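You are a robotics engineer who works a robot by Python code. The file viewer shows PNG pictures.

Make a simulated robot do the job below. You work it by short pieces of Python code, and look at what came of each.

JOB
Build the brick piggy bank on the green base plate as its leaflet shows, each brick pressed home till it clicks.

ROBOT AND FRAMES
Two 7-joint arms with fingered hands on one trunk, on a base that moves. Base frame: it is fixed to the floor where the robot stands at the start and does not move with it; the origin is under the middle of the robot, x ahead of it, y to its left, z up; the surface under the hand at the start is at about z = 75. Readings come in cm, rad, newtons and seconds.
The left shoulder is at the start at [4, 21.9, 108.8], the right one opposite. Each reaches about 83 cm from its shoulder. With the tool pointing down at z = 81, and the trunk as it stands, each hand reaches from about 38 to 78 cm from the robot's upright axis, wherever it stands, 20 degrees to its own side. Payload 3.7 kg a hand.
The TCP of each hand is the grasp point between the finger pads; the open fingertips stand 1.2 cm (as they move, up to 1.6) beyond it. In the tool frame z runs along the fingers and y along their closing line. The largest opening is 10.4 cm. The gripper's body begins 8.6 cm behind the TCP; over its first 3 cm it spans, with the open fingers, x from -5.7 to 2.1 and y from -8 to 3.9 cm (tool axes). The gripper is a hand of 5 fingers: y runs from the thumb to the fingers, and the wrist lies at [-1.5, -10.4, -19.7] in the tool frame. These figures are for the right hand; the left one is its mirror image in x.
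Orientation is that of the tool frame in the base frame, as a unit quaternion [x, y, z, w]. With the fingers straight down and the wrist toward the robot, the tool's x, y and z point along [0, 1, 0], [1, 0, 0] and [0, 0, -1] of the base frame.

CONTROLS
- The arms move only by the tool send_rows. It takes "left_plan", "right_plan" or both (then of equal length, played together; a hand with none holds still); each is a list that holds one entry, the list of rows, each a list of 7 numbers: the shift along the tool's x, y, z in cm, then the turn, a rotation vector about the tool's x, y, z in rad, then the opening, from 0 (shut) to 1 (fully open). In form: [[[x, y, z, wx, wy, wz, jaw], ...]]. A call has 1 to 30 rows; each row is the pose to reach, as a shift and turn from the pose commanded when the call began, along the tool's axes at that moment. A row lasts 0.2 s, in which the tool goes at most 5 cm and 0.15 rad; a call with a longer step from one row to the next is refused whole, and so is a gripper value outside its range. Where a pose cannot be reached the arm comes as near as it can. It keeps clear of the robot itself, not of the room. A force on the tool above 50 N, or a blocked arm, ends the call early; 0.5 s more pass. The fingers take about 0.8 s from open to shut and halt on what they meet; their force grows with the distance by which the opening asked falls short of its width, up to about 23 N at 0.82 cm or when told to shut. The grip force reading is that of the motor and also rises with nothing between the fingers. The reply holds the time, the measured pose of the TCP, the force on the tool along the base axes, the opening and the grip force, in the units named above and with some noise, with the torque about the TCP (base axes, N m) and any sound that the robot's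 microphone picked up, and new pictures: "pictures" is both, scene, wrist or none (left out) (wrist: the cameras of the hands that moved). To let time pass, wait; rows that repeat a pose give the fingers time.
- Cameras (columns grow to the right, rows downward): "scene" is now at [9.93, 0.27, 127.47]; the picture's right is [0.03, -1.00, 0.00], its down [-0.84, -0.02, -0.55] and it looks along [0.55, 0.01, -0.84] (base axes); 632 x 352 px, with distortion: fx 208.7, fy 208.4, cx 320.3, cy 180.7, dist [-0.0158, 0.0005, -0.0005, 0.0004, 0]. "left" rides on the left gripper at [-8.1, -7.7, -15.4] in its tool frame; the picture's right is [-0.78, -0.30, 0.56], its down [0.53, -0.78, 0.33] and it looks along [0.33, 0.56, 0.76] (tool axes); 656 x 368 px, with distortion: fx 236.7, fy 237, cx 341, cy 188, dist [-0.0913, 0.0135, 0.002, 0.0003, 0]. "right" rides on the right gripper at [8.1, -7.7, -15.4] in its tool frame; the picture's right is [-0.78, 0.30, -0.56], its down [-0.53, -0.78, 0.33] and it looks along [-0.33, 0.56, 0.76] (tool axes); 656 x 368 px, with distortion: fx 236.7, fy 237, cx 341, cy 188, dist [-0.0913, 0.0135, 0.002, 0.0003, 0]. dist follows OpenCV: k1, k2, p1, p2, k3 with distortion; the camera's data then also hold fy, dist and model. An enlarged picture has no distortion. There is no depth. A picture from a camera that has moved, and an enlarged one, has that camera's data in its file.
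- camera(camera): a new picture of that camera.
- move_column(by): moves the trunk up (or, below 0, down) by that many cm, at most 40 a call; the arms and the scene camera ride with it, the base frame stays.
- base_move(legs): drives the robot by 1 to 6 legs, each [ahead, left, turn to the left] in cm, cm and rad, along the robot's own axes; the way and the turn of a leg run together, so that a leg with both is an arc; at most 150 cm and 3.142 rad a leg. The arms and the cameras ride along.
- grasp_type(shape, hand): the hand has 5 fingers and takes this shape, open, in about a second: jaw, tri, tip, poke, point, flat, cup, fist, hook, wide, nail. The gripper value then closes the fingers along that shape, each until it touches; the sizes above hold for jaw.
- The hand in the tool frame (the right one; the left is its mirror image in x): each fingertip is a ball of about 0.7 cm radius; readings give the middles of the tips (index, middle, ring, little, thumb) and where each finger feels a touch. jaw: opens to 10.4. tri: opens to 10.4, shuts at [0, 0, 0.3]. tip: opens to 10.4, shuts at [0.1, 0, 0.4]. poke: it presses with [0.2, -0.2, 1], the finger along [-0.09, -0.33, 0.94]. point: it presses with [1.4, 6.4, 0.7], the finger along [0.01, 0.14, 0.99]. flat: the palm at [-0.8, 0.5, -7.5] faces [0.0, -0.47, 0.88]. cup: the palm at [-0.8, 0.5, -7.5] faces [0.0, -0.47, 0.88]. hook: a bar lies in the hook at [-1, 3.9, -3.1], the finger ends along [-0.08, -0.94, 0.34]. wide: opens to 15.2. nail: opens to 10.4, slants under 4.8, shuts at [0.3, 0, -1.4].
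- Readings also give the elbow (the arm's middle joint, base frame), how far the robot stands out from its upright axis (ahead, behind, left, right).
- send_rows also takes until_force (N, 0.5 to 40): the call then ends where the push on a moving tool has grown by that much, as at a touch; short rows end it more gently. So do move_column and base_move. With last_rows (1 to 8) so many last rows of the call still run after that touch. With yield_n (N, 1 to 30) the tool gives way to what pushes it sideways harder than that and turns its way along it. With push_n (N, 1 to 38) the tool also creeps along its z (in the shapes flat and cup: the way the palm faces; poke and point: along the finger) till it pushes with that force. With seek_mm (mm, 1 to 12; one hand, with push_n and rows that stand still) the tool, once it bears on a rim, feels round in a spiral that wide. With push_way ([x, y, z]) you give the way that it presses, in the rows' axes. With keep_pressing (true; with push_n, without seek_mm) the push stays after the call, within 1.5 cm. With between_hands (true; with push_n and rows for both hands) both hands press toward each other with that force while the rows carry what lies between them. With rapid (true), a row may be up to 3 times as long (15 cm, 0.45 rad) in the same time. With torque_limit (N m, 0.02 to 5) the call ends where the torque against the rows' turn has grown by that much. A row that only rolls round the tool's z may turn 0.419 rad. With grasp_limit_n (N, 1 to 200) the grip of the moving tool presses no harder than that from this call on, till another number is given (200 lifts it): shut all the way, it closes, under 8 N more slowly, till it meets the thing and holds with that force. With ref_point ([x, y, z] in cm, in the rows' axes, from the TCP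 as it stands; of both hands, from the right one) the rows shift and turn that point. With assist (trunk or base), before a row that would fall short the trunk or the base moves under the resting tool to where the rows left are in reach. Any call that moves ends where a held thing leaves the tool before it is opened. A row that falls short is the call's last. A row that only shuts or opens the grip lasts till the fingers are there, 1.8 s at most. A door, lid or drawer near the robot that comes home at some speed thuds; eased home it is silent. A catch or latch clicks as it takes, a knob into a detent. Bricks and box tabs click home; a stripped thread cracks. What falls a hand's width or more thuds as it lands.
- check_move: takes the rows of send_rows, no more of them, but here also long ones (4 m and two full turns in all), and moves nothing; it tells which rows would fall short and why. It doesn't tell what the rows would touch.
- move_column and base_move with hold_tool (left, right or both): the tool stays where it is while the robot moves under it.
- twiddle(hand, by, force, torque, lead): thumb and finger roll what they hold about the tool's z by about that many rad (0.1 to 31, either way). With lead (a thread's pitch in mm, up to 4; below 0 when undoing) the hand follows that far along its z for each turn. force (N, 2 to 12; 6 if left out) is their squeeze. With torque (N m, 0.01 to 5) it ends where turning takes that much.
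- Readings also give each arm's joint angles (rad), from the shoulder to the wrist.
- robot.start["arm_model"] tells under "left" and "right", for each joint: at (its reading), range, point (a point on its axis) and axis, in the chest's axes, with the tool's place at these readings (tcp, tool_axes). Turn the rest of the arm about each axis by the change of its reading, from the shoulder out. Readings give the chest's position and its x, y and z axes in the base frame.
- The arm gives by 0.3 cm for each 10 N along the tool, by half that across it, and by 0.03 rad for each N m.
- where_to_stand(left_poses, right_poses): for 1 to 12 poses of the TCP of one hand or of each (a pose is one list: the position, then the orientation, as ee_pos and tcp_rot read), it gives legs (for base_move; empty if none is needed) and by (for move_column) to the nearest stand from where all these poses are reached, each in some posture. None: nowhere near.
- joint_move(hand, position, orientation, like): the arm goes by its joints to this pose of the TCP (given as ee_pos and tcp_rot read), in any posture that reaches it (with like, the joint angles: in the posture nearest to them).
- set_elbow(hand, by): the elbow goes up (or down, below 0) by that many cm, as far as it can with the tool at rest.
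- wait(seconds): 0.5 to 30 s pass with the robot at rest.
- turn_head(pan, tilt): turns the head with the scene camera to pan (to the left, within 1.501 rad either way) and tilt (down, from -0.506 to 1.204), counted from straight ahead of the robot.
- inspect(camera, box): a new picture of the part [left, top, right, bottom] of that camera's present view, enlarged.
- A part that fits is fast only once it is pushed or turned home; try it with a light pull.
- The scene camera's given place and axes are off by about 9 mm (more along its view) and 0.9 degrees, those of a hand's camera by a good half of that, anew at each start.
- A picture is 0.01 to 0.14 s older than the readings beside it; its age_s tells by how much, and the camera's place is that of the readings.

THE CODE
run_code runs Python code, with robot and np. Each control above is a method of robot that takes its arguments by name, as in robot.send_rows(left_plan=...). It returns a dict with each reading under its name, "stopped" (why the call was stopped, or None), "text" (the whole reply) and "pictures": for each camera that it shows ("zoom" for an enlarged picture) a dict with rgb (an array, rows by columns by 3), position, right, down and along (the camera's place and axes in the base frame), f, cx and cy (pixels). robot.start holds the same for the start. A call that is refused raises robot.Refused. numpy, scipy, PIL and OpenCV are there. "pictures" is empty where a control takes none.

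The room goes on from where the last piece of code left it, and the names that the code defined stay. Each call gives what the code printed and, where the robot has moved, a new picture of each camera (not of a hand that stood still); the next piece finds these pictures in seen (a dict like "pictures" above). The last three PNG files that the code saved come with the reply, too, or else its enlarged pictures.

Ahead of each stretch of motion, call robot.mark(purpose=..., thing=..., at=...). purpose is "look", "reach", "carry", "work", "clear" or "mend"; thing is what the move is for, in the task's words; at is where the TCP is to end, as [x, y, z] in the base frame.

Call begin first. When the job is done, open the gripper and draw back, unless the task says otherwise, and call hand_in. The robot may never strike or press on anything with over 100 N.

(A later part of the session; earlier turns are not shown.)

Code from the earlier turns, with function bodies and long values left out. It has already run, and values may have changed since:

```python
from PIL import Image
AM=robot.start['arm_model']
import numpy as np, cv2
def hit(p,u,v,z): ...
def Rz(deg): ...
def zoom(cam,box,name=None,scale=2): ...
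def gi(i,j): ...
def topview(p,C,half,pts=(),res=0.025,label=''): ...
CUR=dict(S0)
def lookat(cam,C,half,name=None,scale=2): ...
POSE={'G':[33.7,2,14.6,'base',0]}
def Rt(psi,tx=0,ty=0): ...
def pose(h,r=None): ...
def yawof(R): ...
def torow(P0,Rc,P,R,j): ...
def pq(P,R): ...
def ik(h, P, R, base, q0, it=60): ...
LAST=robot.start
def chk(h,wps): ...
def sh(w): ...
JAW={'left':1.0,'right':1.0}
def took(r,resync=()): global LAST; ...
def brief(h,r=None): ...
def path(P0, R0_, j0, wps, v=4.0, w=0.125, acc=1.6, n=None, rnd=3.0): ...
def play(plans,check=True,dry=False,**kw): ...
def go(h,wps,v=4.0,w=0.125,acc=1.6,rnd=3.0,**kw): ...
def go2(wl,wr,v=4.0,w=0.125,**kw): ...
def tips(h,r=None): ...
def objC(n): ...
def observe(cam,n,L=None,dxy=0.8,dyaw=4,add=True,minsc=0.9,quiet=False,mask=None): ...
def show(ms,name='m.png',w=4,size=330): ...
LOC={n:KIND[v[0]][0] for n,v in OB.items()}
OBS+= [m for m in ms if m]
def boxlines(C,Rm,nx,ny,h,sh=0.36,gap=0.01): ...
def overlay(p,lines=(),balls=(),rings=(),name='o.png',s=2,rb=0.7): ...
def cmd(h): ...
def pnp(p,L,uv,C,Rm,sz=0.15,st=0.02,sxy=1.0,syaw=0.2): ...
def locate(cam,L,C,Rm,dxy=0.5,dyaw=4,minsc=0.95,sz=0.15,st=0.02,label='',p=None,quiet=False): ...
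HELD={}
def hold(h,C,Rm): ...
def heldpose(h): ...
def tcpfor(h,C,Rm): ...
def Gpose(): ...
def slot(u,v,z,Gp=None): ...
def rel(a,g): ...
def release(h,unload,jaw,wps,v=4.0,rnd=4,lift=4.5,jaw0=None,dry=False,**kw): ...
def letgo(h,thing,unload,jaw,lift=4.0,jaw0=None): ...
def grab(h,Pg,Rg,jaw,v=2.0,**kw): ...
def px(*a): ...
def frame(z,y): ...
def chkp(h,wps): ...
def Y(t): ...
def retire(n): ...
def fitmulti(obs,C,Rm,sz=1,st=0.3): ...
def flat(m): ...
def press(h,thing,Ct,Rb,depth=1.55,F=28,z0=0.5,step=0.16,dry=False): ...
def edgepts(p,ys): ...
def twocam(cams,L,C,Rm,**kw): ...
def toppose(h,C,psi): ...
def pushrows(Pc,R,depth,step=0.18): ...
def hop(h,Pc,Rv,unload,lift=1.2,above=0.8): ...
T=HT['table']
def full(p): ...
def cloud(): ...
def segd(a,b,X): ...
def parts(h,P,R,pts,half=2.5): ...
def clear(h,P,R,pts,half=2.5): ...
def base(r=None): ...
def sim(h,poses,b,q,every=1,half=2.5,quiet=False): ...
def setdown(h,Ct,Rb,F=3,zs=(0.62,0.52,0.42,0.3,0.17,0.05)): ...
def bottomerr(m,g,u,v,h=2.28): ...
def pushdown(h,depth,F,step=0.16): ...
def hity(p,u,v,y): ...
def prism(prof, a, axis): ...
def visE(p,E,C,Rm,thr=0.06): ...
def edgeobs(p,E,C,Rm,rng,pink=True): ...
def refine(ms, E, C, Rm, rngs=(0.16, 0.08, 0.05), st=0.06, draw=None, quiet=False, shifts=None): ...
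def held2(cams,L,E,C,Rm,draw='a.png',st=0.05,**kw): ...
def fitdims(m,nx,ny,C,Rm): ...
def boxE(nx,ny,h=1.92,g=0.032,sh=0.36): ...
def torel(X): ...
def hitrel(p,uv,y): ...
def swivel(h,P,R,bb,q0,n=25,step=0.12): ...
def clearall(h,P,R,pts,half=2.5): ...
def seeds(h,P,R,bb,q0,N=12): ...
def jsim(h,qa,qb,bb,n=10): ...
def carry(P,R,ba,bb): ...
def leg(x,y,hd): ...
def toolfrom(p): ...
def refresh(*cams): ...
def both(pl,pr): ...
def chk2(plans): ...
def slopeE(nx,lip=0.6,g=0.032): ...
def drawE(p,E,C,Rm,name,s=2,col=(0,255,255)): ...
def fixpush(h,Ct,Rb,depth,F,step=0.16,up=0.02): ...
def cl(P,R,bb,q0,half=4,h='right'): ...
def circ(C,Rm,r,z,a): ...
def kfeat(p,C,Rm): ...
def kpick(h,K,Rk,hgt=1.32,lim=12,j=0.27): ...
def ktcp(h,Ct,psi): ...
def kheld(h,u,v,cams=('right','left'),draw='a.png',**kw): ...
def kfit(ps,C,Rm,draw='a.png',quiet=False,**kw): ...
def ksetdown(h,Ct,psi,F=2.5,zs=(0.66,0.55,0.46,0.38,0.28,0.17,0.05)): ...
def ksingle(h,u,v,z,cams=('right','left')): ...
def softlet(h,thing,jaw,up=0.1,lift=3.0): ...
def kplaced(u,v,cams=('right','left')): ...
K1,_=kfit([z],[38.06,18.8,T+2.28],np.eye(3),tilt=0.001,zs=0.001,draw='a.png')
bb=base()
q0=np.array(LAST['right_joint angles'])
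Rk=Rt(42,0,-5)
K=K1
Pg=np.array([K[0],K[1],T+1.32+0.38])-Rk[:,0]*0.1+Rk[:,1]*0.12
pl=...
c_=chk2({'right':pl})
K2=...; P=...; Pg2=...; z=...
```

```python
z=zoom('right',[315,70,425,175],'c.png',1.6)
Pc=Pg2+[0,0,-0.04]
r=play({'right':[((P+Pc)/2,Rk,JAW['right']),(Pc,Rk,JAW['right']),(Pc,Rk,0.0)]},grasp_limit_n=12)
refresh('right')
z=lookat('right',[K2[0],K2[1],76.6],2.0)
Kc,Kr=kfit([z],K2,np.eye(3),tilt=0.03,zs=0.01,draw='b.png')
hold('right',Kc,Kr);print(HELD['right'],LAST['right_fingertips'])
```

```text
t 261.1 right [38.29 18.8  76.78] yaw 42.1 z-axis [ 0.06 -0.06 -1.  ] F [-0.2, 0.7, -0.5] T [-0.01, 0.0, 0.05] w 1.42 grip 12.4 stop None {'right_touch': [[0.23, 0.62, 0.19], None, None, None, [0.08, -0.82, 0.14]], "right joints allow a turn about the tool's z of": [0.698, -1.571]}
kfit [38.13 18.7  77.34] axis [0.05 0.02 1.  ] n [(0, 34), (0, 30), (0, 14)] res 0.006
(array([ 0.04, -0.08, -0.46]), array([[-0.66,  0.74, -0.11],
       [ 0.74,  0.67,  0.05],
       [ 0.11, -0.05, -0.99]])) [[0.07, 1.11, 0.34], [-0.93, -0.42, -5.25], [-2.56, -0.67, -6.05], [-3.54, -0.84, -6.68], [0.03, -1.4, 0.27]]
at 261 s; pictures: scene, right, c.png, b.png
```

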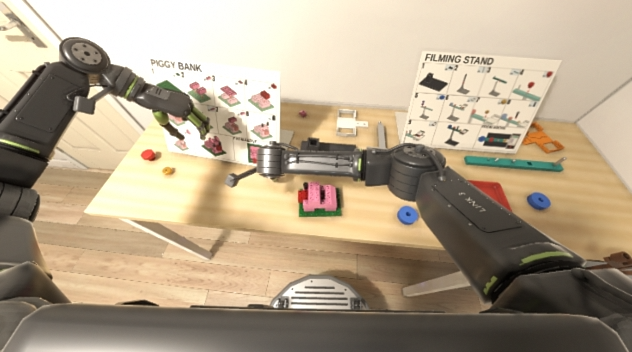

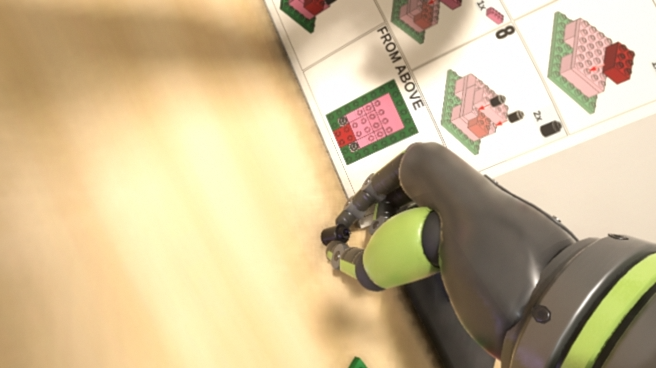

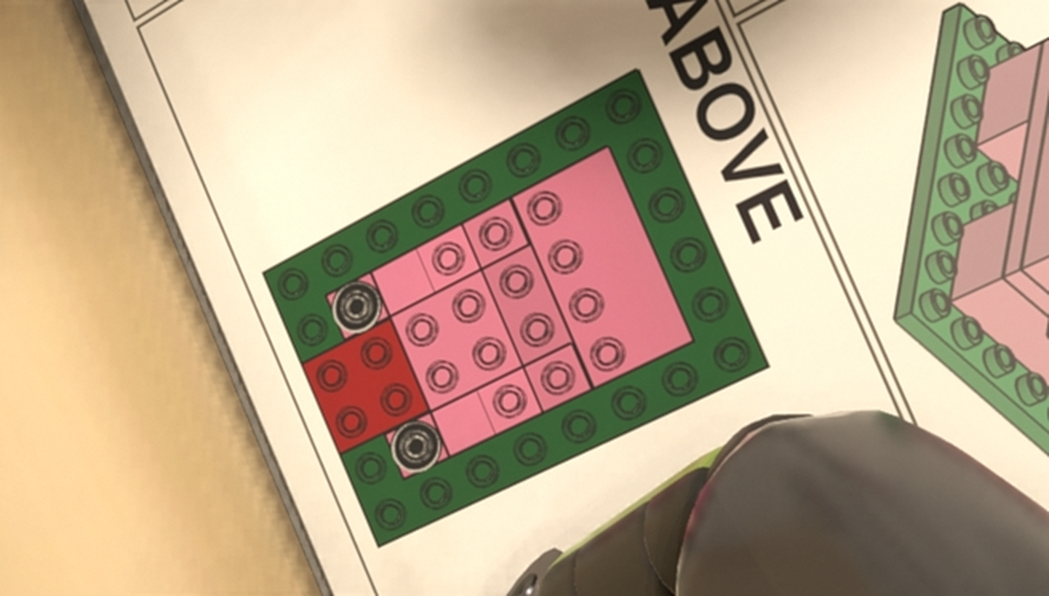

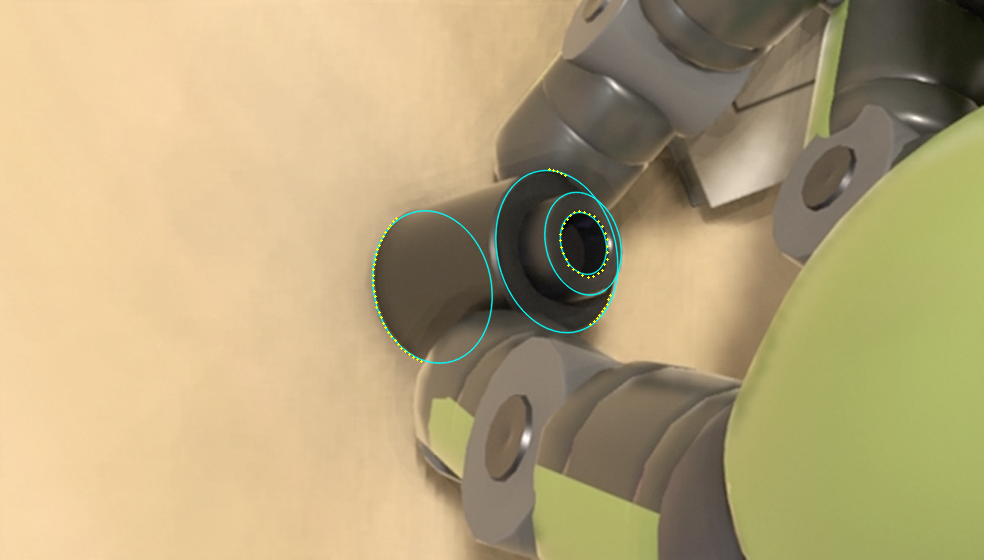

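```python
Ct,Rb=slot(-2.4,4.0,6.4);PSI=19
Ph,Rh=ktcp('right',Ct+Rb@[0,0.35,0.85],PSI);print(Ph,yawof(Rh),Rh[:,2])
robot.mark(purpose='carry',thing='second black round brick (eye)',at=[float(v) for v in ktcp('right',Ct,PSI)[0]])
P,R=pose('right')
pl=path(P,R,0,[(P+[-0.2,-0.1,2.0],R,0),(Ph+Rb@[0.6,5,1.6],Rh,0),(Ph+Rb@[0,0.8,1.0],Rh,0),(Ph,Rh,0)],v=3.0,rnd=1.3)
for a,b_,c in pl: print(np.round(Rb.T@(a-Gpose()[0]),1),end=' ')
c_=chk2({'right':pl});print(c_)
if 'every row' in c_:
    r=play({'right':pl})
    Kc,Kr,g=kheld('right',-2.4,4.0,tilt=0.05);print(heldpose('right')[0])
```

```text
[30.28  5.36 82.86] 19.03274488888884 [ 0.08 -0.09 -0.99]
[ 9.  14.8  1.5] [ 8.2 14.4  3.2] [ 5.8 13.1  4.5] [ 3.4 11.9  5.7] [ 1.  10.6  7. ] [-1.4  9.3  8.2] [-2.1  6.6  8. ] [-2.3  4.7  7.3] [-2.3  4.3  6.8] every row is in reach
t 263.4 right [30.21  5.68 82.64] yaw 18.9 z-axis [ 0.09 -0.08 -0.99] F [-0.1, 0.1, 0.1] T [0.01, -0.04, -0.02] w 1.42 grip 11.9 stop None {'right_touch': [[0.23, 0.69, 0.31], None, None, None, [0.18, -1.02, 0.19]], "right joints allow a turn about the tool's z of": [1.222, -4.538]}
right 15 [33.61  2.04 76.08] 16.72; left 24 [33.67  2.05 76.03] 16.72; kfit [29.89  5.91 83.23] axis [0.   0.01 1.  ] n [(0, 27), (0, 30), (0, 15), (1, 12), (1, 30), (1, 4)] res 0.008
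top [-2.47  4.79  7.14] tilt [0.1 0.4]
  bottom error [-0.07  0.78]
[30.01  5.79 83.11]
at 263 s; pictures: scene, right, a.png
```

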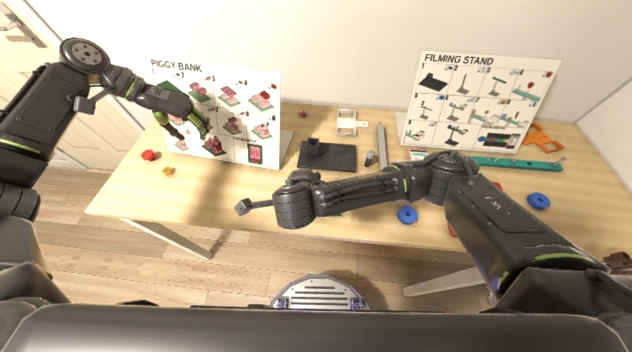

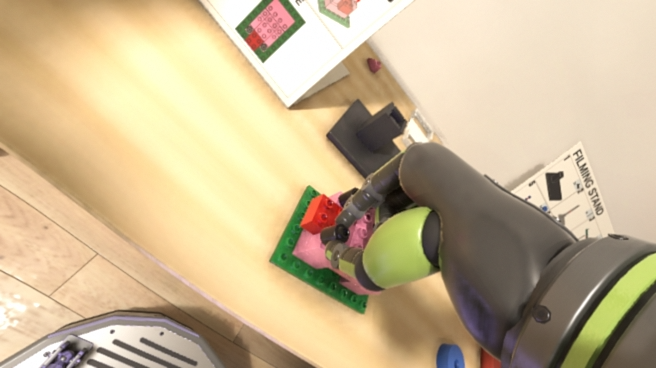

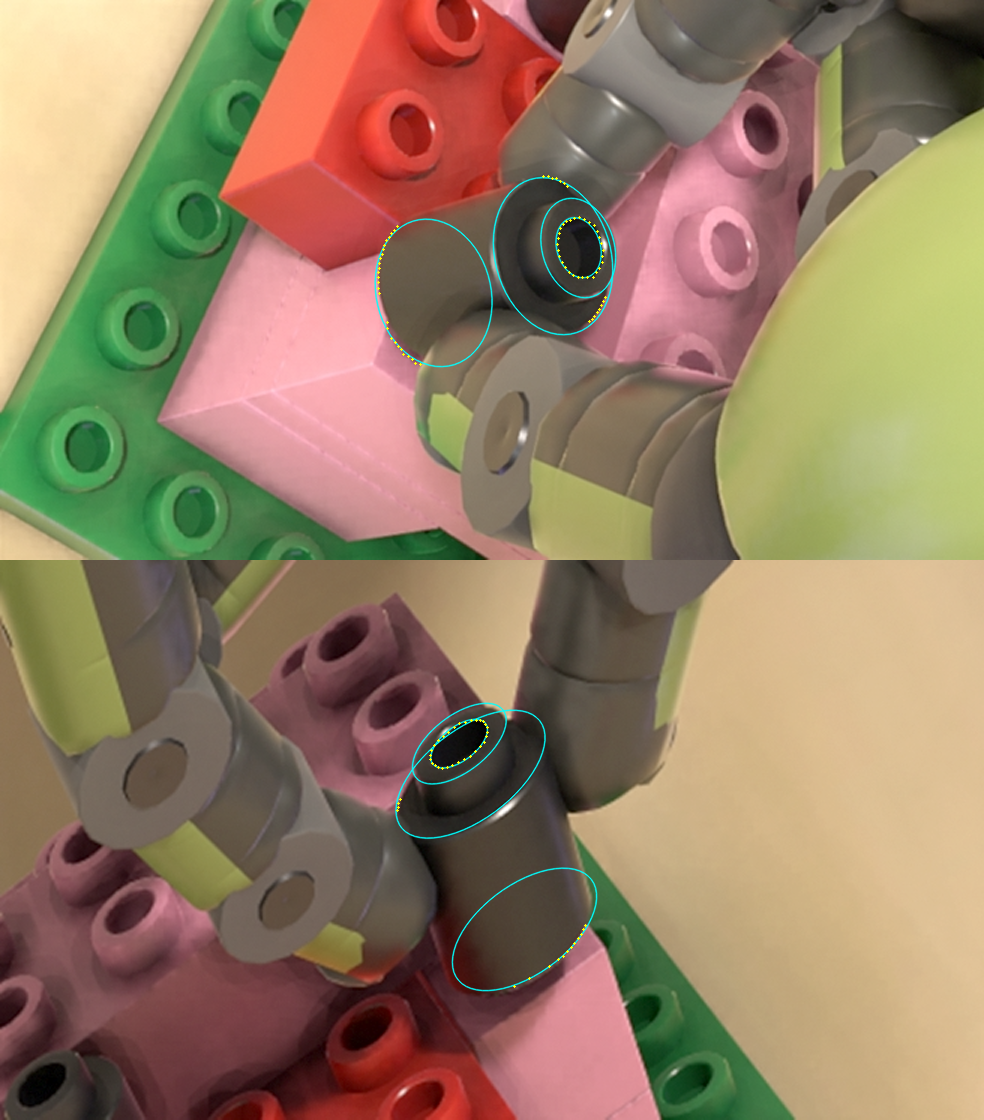

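```python
POSE['G'][:3]=[33.66,2.0,16.7]
hold('right',Kc,Kr)
Ct,Rb=slot(-2.4,4.04,6.4,Gp=flat(g))
r=ksetdown('right',Ct,PSI,zs=(0.72,0.62,0.52,0.43,0.35,0.26,0.16,0.05))
print([l for l in r['text'].split('\n') if 'heard' in l])
refresh('right','left');print(heldpose('right')[0])
o=ksingle('right',-2.4,4.0,6.72)
```

```text
t 265.9 right [30.43  4.91 82.3 ] yaw 19.1 z-axis [ 0.09 -0.08 -0.99] F [0.5, 0.1, 0.5] T [0.01, -0.04, 0.02] w 1.42 grip 12.1 stop stopped in row 8 (right hand): the force on the tool changed by as much as was asked; the commanded pose now lies on the row's line, as far along as the tool got {'right_touch': [[0.19, 0.7, 0.31], None, None, None, [0.24, -0.98, 0.19]], "right joints allow a turn about the tool's z of": [1.222, -4.538], 'stopped in row 8 (right hand)': "the force on the tool changed by as much as was asked; the commanded pose now lies on the row's line, as far along as the tool got"}
[]
[30.2   4.92 82.72]
kfit [30.17  4.94 82.78] axis [-0.02  0.    1.  ] n [(0, 33), (0, 30), (0, 10)] res 0.004
right top [-2.5   4.01  6.72]   bottom error [-0.07 -0.01]
kfit [30.13  5.28 82.75] axis [ 0.02 -0.02  1.  ] n [(0, 3), (0, 29), (0, 8)] res 0.005
left top [-2.46  4.11  6.72]   bottom error [-0.08  0.18]
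at 266 s; pictures: scene, right, a.png
```

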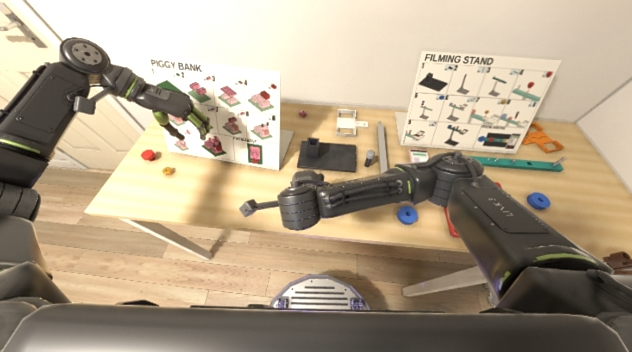

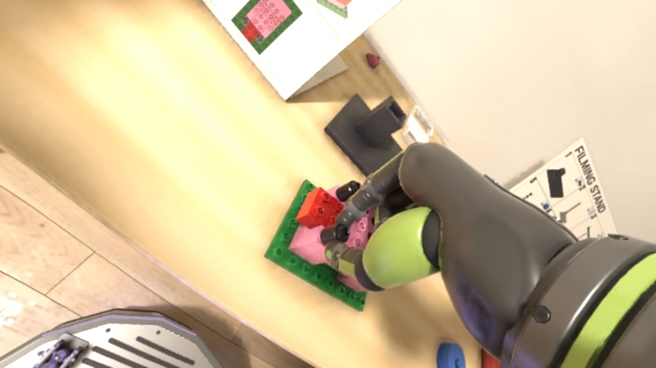

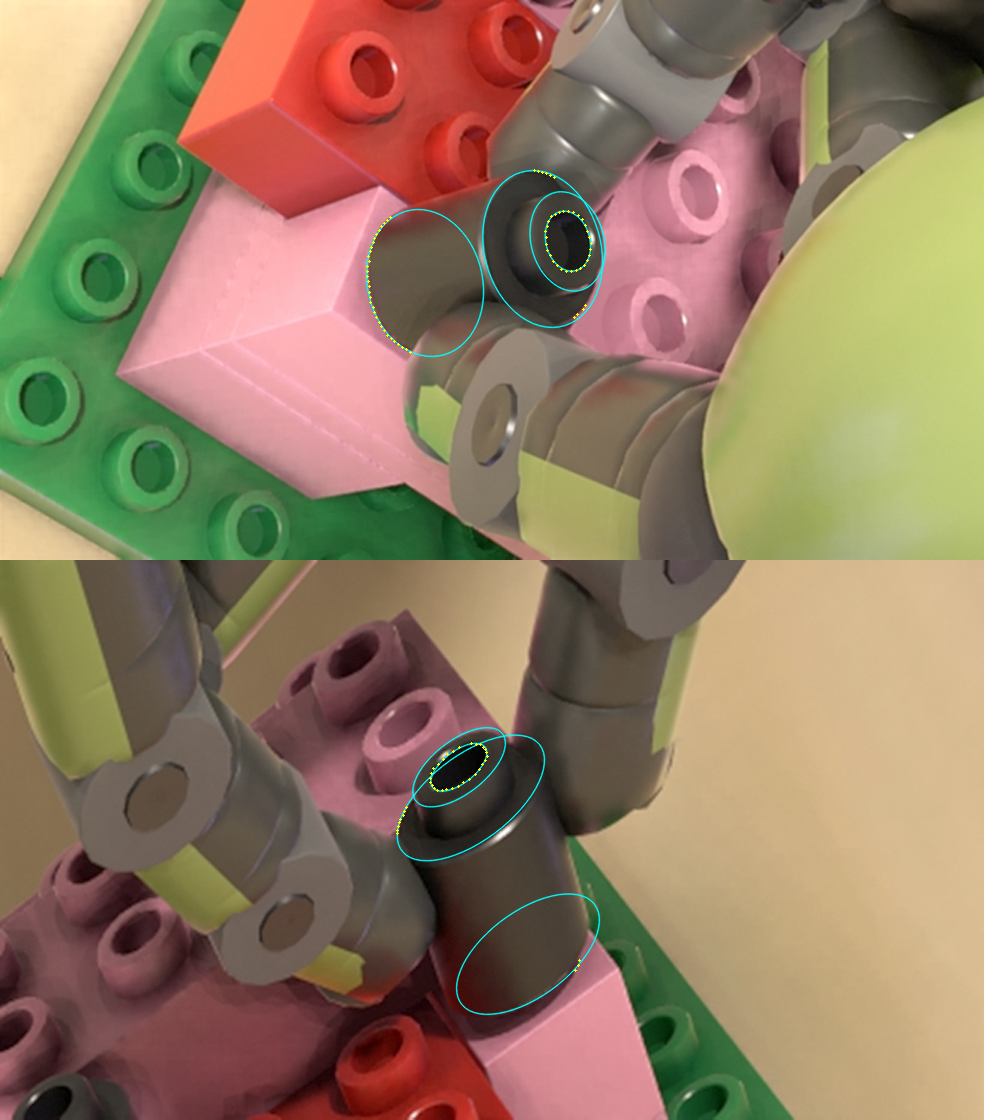

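```python
P,R=pose('right');Rb=Gpose()[1]
robot.mark(purpose='work',thing='second black round brick (eye)',at=[float(v) for v in P-[0,0,0.28]])
r=play({'right':[(P+Rb@[0.0,0.02,-d],R,0) for d in (0.14,0.28,0.42,0.54,0.62)]},until_force=14)
print([l for l in r['text'].split('\n') if 'heard' in l])
refresh('right','left');kplaced(-2.4,4.0)
```

```text
t 267.1 right [30.47  4.81 81.73] yaw 19.0 z-axis [ 0.09 -0.08 -0.99] F [-0.8, -0.8, 5.6] T [-0.01, 0.02, 0.01] w 1.43 grip 11.7 stop None {'right_touch': [[0.2, 0.67, 0.34], None, None, None, [0.24, -0.91, 0.15]], "right joints allow a turn about the tool's z of": [1.222, -4.538], 'heard': 'click'}
['heard: click']
right G [33.63  1.85 76.09] top [-2.41  3.96  6.4 ]   bottom error [ 0.01 -0.02]
left G [33.65  2.03 76.02] top [-2.41  4.03  6.4 ]   bottom error [0.05 0.12]
at 267 s; pictures: scene, right, a.png
```

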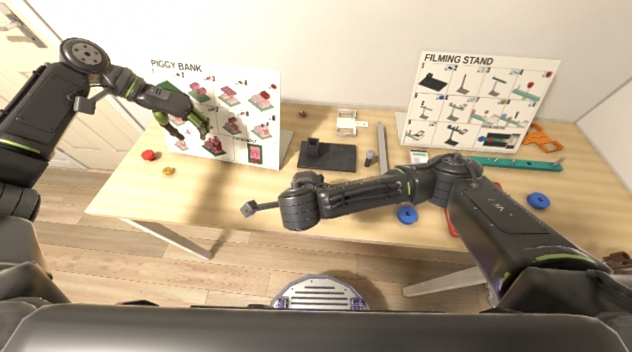

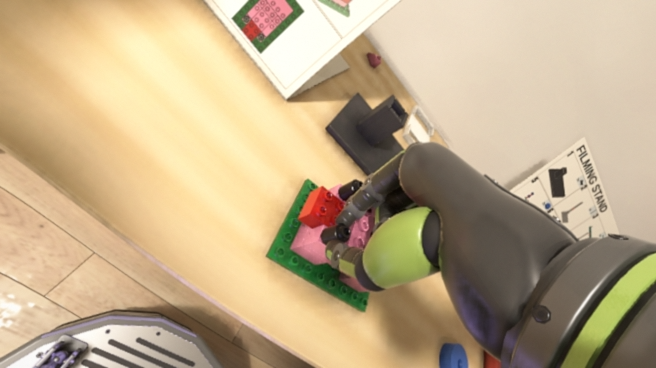

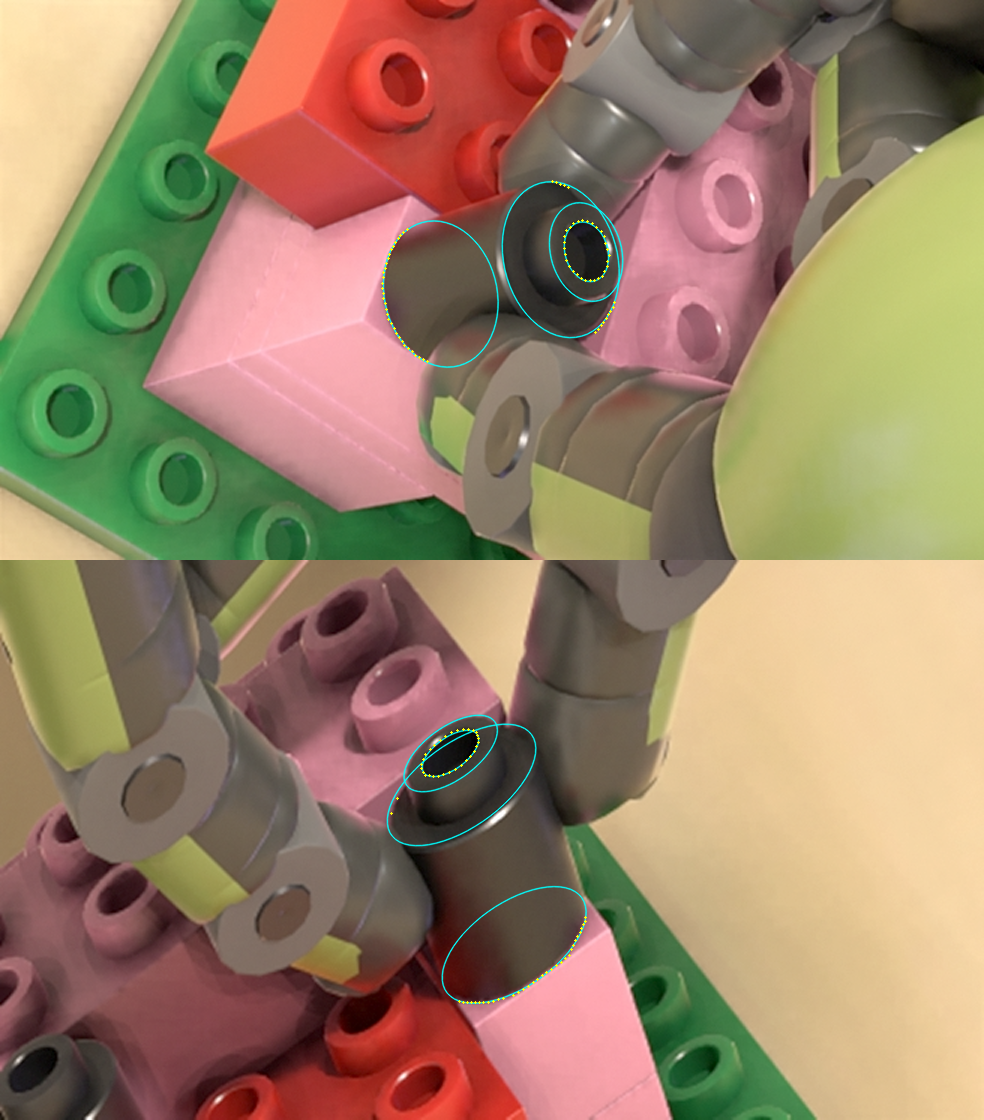

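```python
r=softlet('right','second black round brick (eye)',0.24,up=0.12,lift=3.2)
refresh('right','left','scene');kplaced(-2.4,4.0)
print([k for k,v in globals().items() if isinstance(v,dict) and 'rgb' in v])
print([(o_['obj'],o_.keys()) for o_ in OBS if o_['obj']=='e2'][:2])
z=lookat('scene',[39,-60.65,77],3,'b.png')
```

```text
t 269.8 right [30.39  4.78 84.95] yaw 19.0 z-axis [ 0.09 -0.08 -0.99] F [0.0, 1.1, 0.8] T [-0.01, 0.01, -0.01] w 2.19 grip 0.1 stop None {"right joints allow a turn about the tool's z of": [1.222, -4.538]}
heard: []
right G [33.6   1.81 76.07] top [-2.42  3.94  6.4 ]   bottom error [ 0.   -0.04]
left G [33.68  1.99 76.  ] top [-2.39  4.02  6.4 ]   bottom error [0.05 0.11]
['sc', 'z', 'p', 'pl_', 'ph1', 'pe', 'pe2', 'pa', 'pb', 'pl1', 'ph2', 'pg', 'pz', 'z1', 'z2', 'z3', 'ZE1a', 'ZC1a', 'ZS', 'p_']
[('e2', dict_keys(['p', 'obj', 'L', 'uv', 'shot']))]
at 270 s; pictures: scene, right, a.png, b.png
```

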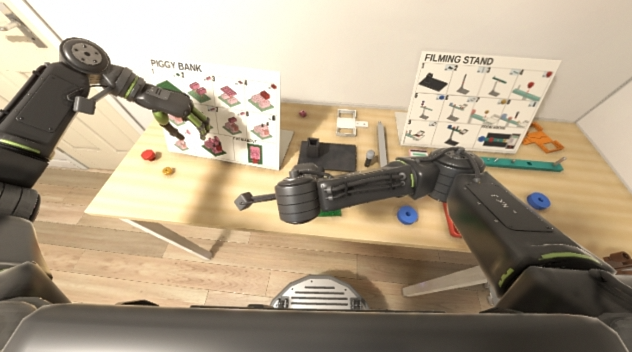

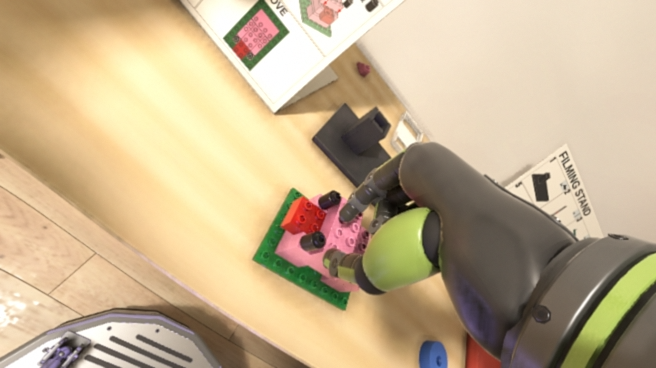

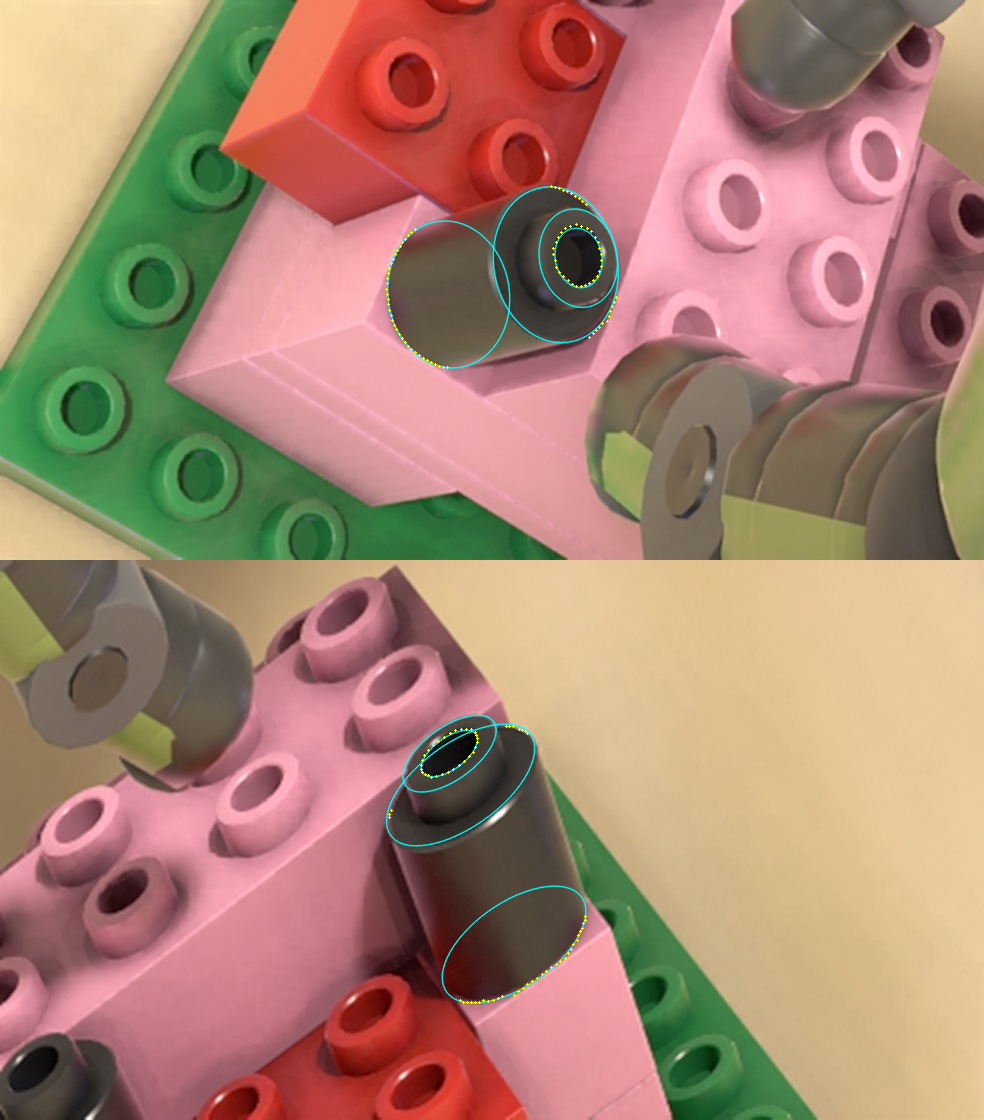

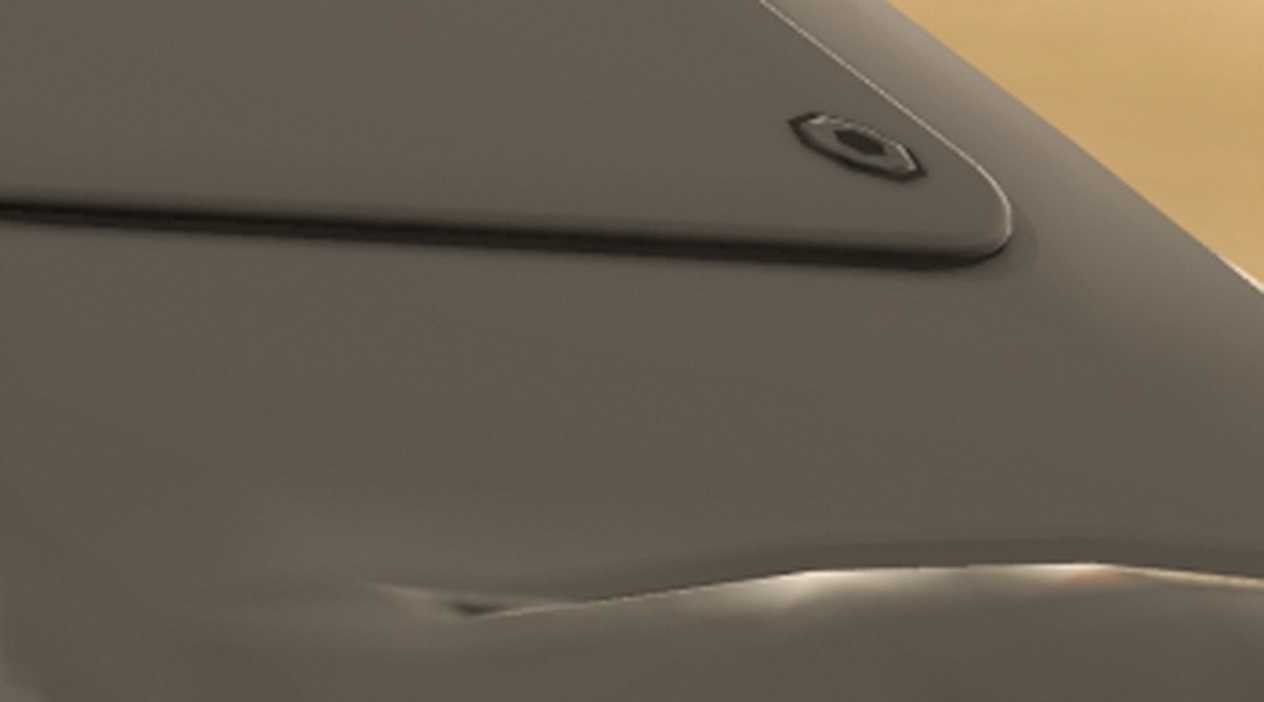

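```python
POSE['G'][:3]=[33.64,1.92,16.6]
oe=[o_ for o_ in OBS if o_['obj']=='e2'][0];pe2_=oe['p'];print(pe2_.keys())
def earE(lip=0.72,g=0.032): return slopeE(1,lip)
EE=earE()
if 'rgb' in pe2_:
    drawE(pe2_,EE,np.array([39.02,-60.65,T+2.28]),Rz(-122+90),'a.png')
bb=base();qR=np.array(LAST['right_joint angles']);print(bb,qR,AM['right']['range'])
Pe=np.array([39.02,-60.65,T+1.65])+Rz(-122)@[0.45,0,0]
P,R=pose('right')
wp=[(np.array([34,-15,90.]),Rt(45)),(np.array([38,-42,90.]),Rt(100)),(Pe+[0,0,8],Rt(148)),(Pe,Rt(148))]
print(chkp('right',wp))
o=sim('right',[(a,b_) for a,b_,c in path(P,R,0,[(a,b_,0) for a,b_ in wp],v=4.5)],bb,qR,every=2)
```

```text
dict_keys(['position', 'right', 'down', 'along', 'f', 'cx', 'cy', 'age_s', 'rgb', 'cam'])
(-3.89, -7.95, np.float64(14.069594552135165), 114.72) [ 1.12  0.15 -1.58  2.07  0.43 -1.92  1.59] [[-1.15192, 2.96706], [-0.40143, 2.56563], [-2.56563, 2.56563], [0.03491, 2.51327], [-2.86234, 2.86234], [-2.00713, 2.00713], [-3.00197, 3.00197]]
every row is in reach /7
1 [31.   0.9 86. ] 24 [ 1.14  0.32 -1.56  2.22  0.47 -1.83  1.52] 0.0 elb [ 34. -29. 102.] (np.float64(4.6), 'fing', 'model')
3 [32.6 -7.6 88.2] 35 [ 1.19  0.76 -1.5   2.44  0.61 -1.5   1.27] 0.0 elb [ 32. -43. 106.] (np.float64(7.7), 'fing', 'model')
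5 [ 34.1 -16.   90. ] 47 [ 1.24  1.22 -1.45  2.48  0.91 -1.06  0.8 ] 0.0 elb [ 24. -54. 111.] (np.float64(14.1), 'fing', 'model')
7 [ 35.2 -23.   90. ] 61 [ 1.27  1.5  -1.47  2.35  1.39 -0.8   0.05] 0.0 elb [ 17. -58. 114.] (np.float64(18.8), 'fing', 'mic')
9 [ 36.2 -30.1  90. ] 76 [ 1.28  1.63 -1.47  2.14  1.9  -0.87 -0.74] 0.0 elb [ 13. -59. 115.] (np.float64(22.5), 'fing', 'mic')
11 [ 37.3 -37.1  90. ] 90 [ 1.29  1.65 -1.47  1.89  2.16 -1.14 -1.28] 0.0 elb [ 12. -59. 115.] (np.float64(27.4), 'fing', 'mic')
13 [ 38.1 -43.7  89.5] 104 [ 1.29  1.6  -1.48  1.62  2.23 -1.42 -1.68] 0.0 elb [ 14. -59. 115.] (np.float64(32.3), 'palm', 'film')
15 [ 38.3 -49.4  87.9] 119 [ 1.27  1.53 -1.5   1.37  2.19 -1.64 -2.03] 0.0 elb [ 16. -58. 114.] (np.float64(32.2), 'thumb', 'film')
17 [ 38.5 -55.1  86.4] 133 [ 1.26  1.43 -1.51  1.11  2.07 -1.82 -2.41] 0.0 elb [ 19. -57. 113.] (np.float64(31.6), 'wrist', 'film')
19 [ 38.8 -60.5  84.5] 147 [ 1.24  1.32 -1.55  0.81  1.91 -1.92 -2.83] 0.0 elb [ 22. -55. 112.] (np.float64(30.1), 'fore', 'film')
21 [ 38.8 -61.   77.7] 148 [ 1.05  1.18 -1.5   0.6   1.91 -1.82 -2.98] 0.0 elb [ 24. -53. 108.] (np.float64(26.7), 'fore', 'film')
22 [ 38.8 -61.   76.7] 148 [ 0.82  1.12 -0.95  0.56  1.57 -1.91 -2.98] 0.002 elb [ 23. -52. 105.] (np.float64(26.2), 'fore', 'film')
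at 270 s; pictures: scene, a.png
```

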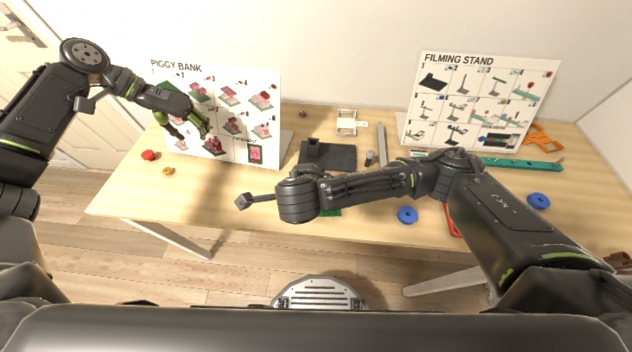

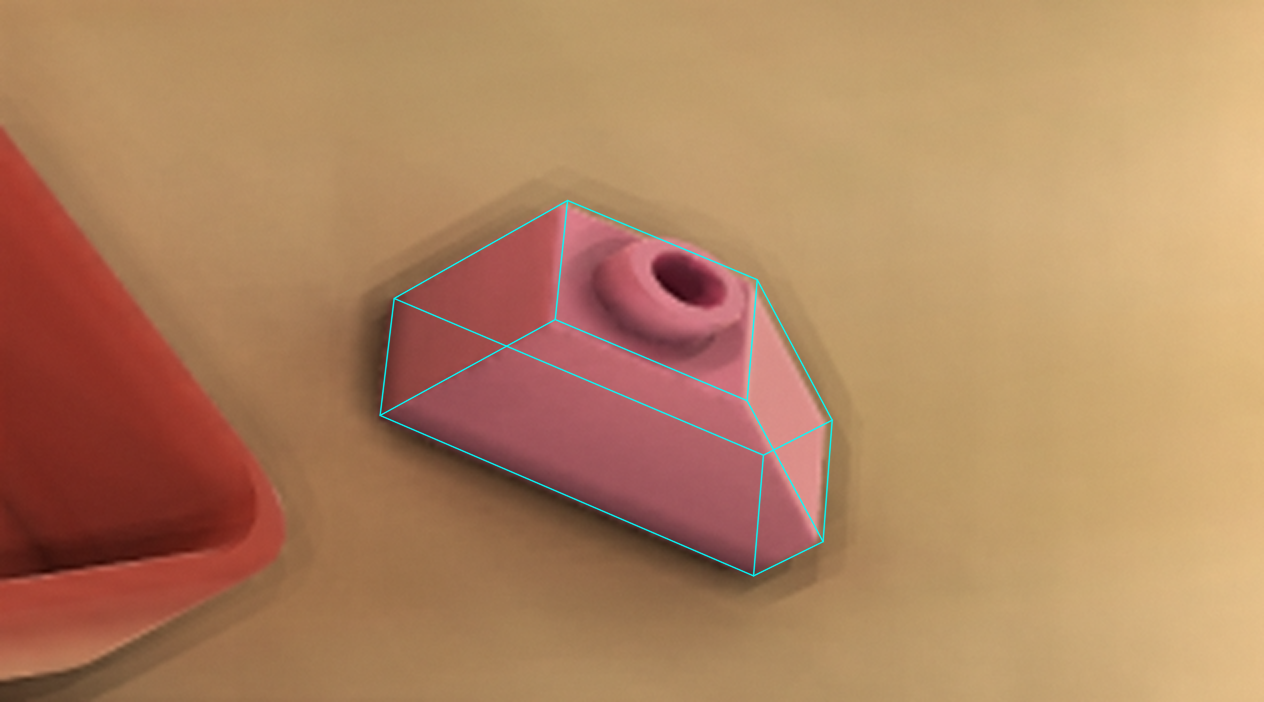

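```python
rg=np.array(AM['right']['range'])
def margin(q): return float(np.min(np.minimum(q-rg[:,0],rg[:,1]-q)))
print(Rt(0,10,0)[:,2],Rt(0,0,10)[:,2])
def best(P,R,bb,seeds,half=2.1,n=14):
    out=[]
    for q0 in seeds:
        for q,pts in swivel('right',np.array(P),R,bb,np.array(q0),n=n,step=0.2):
            if margin(q)>0.1: out.append((q,pts))
    return out
P1=np.array([70.68,18.53,T+1.7])+Rz(56.5)@[0.4,0,0]
seeds=[[1.3,1.0,-1.6,1.2,1.9,-1.3,-2.2]]
import time;t0=time.time()
for st in [(12,-8,25),(15,-5,30),(17,0,30),(17,0,40),(17,8,40)]:
    bb=(*st,115)
    for tx,ty in [(0,-25),(6,-18),(-6,-18)]:
        R_=Rt(146.5,tx,ty);q,e,pts=ik('right',P1,R_,bb,np.array(seeds[0]),200)
        print(st,(tx,ty),np.round(q,2),round(e,3),clearall('right',P1,R_,pts,2.1) if e<2e-3 else '')
print(time.time()-t0)
```

```text
[-0.17  0.   -0.98] [ 0.    0.17 -0.98]
(12, -8, 25) (0, -25) [ 1.2   0.02 -1.38  0.35  2.09 -1.15 -2.22] 0.159 
(12, -8, 25) (6, -18) [ 1.24 -0.02 -1.47  0.35  2.02 -1.17 -2.06] 0.192 
(12, -8, 25) (-6, -18) [ 1.22  0.04 -1.43  0.35  2.21 -1.27 -2.16] 0.294 
(15, -5, 30) (0, -25) [ 1.18  0.31 -1.45  0.73  2.11 -1.04 -2.07] 0.0 {'upper': 14.8, 'fore': 0.7, 'wrist': 1.4, 'palm': 5.0, 'cam': 6.6, 'fing': 9.0, 'thumb': 5.9}
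(15, -5, 30) (6, -18) [ 1.24  0.23 -1.52  0.66  2.01 -1.1  -1.92] 0.0 {'upper': 16.3, 'fore': 0.8, 'wrist': 1.5, 'palm': 5.0, 'cam': 6.7, 'fing': 9.0, 'thumb': 6.0}
(15, -5, 30) (-6, -18) [ 1.22  0.09 -1.44  0.23  2.23 -1.33 -2.23] 0.027 
(17, 0, 30) (0, -25) [ 1.16  0.53 -1.49  1.08  2.08 -0.95 -1.97] 0.0 {'upper': 11.9, 'fore': 0.7, 'wrist': 1.4, 'palm': 5.0, 'cam': 6.6, 'fing': 9.0, 'thumb': 5.9}
(17, 0, 30) (6, -18) [ 1.22  0.47 -1.55  1.05  1.96 -1.01 -1.78] 0.0 {'upper': 12.6, 'fore': 0.8, 'wrist': 1.5, 'palm': 5.0, 'cam': 6.7, 'fing': 9.0, 'thumb': 6.0}
(17, 0, 30) (-6, -18) [ 1.17  0.42 -1.47  0.82  2.19 -1.17 -2.04] 0.0 {'upper': 12.8, 'fore': -2.4, 'wrist': -1.7, 'palm': 3.4, 'cam': 4.0, 'fing': 9.0, 'thumb': 5.0}
(17, 0, 40) (0, -25) [ 1.12  0.82 -1.49  1.3   2.1  -0.84 -1.91] 0.0 {'upper': 9.7, 'fore': 0.7, 'wrist': 1.4, 'palm': 5.0, 'cam': 6.6, 'fing': 9.0, 'thumb': 5.9}
(17, 0, 40) (6, -18) [ 1.2   0.76 -1.57  1.29  1.96 -0.91 -1.69] 0.0 {'upper': 10.1, 'fore': 0.8, 'wrist': 1.5, 'palm': 5.0, 'cam': 6.7, 'fing': 9.0, 'thumb': 6.0}
(17, 0, 40) (-6, -18) [ 1.12  0.74 -1.47  1.1   2.23 -1.04 -1.96] 0.0 {'upper': 9.8, 'fore': -2.4, 'wrist': -1.7, 'palm': 3.4, 'cam': 4.0, 'fing': 9.0, 'thumb': 5.0}
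(17, 8, 40) (0, -25) [ 1.06  1.04 -1.49  1.46  2.16 -0.84 -2.01] 0.0 {'upper': 11.5, 'fore': 0.7, 'wrist': 1.4, 'palm': 5.0, 'cam': 6.6, 'fing': 9.0, 'thumb': 5.9}
(17, 8, 40) (6, -18) [ 1.16  0.99 -1.57  1.47  1.98 -0.89 -1.76] 0.0 {'upper': 11.5, 'fore': 0.8, 'wrist': 1.5, 'palm': 5.0, 'cam': 6.7, 'fing': 9.0, 'thumb': 6.0}
(17, 8, 40) (-6, -18) [ 1.08  0.96 -1.48  1.29  2.27 -1.04 -2.03] 0.0 {'upper': 11.1, 'fore': -2.4, 'wrist': -1.7, 'palm': 3.4, 'cam': 4.0, 'fing': 9.0, 'thumb': 5.0}
1.4727776050567627
at 270 s; pictures: none, as the robot has not moved
```

```python
def simp(h,P,R,wps,bb,q,every=2,half=2.1,v=4.5,show=True):
    pl=path(P,R,0,[(np.array(a,float),b_,0) for a,b_ in wps],v=v);wm=9;wc=(99,)
    for i,(a,b_,c) in enumerate(pl):
        q,e,pts=ik(h,a,b_,bb,q,100);cc=clearall(h,a,b_,pts,half);k=min(cc,key=cc.get)
        wm=min(wm,margin(q) if e<3e-3 else -1)
        if show and (i%every==every-1 or i==len(pl)-1): print('  ',i,np.round(a,1),round(yawof(b_)),np.round(q,2),round(e,3),k,cc[k],np.round(pts[3]))
    print('  worst joint margin %.2f, rows %d'%(wm,len(pl)));return q
b0=base();P,R=pose('right');q=np.array(LAST['right_joint angles'])
TR=(np.array([46,-22,91.]),Rt(100))
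q1=simp('right',P,R,[(P+[1.5,-4,3],Rt(28)),TR],b0,q,every=3)
bS=(17,0,32,b0[3]);Pt,Rt_=carry(*TR,b0,bS);print('travel',Pt,yawof(Rt_))
R1=Rt(146.5,5,-27);P1=np.array([70.68,18.53,T+1.55])+Rz(56.5)@[0.7,0,0]
q2=simp('right',Pt,Rt_,[(P1+[-0.5,-1,5],R1),(P1,R1)],bS,q1)
# left hand riding along
L_=leg(*bS[:3]);print(L_);PL,RL=pose('left');ql=np.array(LAST['left_joint angles'])
def arc(b0,L_,f):
    th=L_[2]*f;s_,c_=(np.sin(th)/th,(1-np.cos(th))/th) if abs(th)>1e-6 else (1,0)
    d=Rz(b0[2])[:2,:2]@np.array([[s_,-c_],[c_,s_]])@np.array(L_[:2])*f
    return (b0[0]+d[0],b0[1]+d[1],b0[2]+np.degrees(th),b0[3])
for f in (.25,.5,.75,1):
    bb=arc(b0,L_,f);a,b_=carry(PL,RL,b0,bb);a2,b2=carry(*TR,b0,bb)
    print(np.round(bb[:3],1),np.round(a,1),min(cl(a,b_,bb,ql,2.8,'left')[2].items(),key=lambda x:x[1]),np.round(a2,1),min(cl(a2,b2,bb,q1,2.1)[2].items(),key=lambda x:x[1]))
```

```text
2 [32.2  0.2 88.1] 30 [ 1.16  0.45 -1.46  2.26  0.59 -1.66  1.4 ] 0.0 fing 6.5 [ 34. -33. 103.]
   5 [36.4 -6.6 89. ] 51 [ 1.22  0.85 -1.42  2.27  0.86 -1.17  0.83] 0.0 fing 8.3 [ 31. -45. 107.]
   8 [ 40.6 -13.4  89.9] 73 [ 1.3   1.08 -1.43  2.08  1.44 -0.9  -0.05] 0.0 fing 11.8 [ 27. -51. 111.]
   11 [ 44.8 -20.1  90.8] 94 [ 1.31  1.12 -1.37  1.75  1.94 -1.11 -0.89] 0.0 fing 12.1 [ 27. -51. 111.]
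   13 [ 46. -22.  91.] 100 [ 1.31  1.1  -1.35  1.64  2.01 -1.22 -1.07] 0.0 fing 13.0 [ 27. -51. 111.]
  worst joint margin 0.12, rows 14
travel [68.79  1.99 91.  ] 117.93040544786484
   1 [69.1  4.5 89.6] 122 [ 1.29  1.04 -1.36  1.63  1.97 -1.17 -1.15] 0.0 fore 3.8 [ 60. -30. 110.]
   3 [69.7 10.3 86.2] 132 [ 1.23  0.9  -1.37  1.55  1.9  -1.06 -1.36] 0.0 fore 3.6 [ 62. -26. 108.]
   5 [70.3 16.1 82.8] 142 [ 1.18  0.75 -1.37  1.43  1.84 -0.98 -1.6 ] 0.0 fore 3.2 [ 62. -21. 106.]
   7 [71.  18.9 77.5] 145 [ 1.1   0.62 -1.37  1.25  1.84 -0.92 -1.79] 0.0 fore 2.5 [ 61. -18. 103.]
   8 [71.1 19.1 76.6] 145 [ 1.08  0.61 -1.37  1.22  1.84 -0.91 -1.82] 0.0 fore 2.4 [ 61. -18. 102.]
  worst joint margin 0.80, rows 9
[22.42654366300978, -0.8614354524742786, 0.31294461128276985]
[ 1.6 -6.6 18.6] [37.1 42.2 92.9] ('fing', 9.2) [ 52.4 -16.7  91. ] ('fing', 8.1)
[ 6.9 -4.8 23. ] [38.5 46.6 92.9] ('fing', 7.5) [ 58.3 -10.9  91. ] ('fing', 8.7)
[12.  -2.6 27.5] [39.5 51.2 92.9] ('fing', 6.2) [63.8 -4.7 91. ] ('fore', 9.5)
[17.  0. 32.] [40.2 55.7 92.9] ('fing', 5.2) [68.8  2.  91. ] ('fore', 3.8)
at 270 s; pictures: none, as the robot has not moved
```

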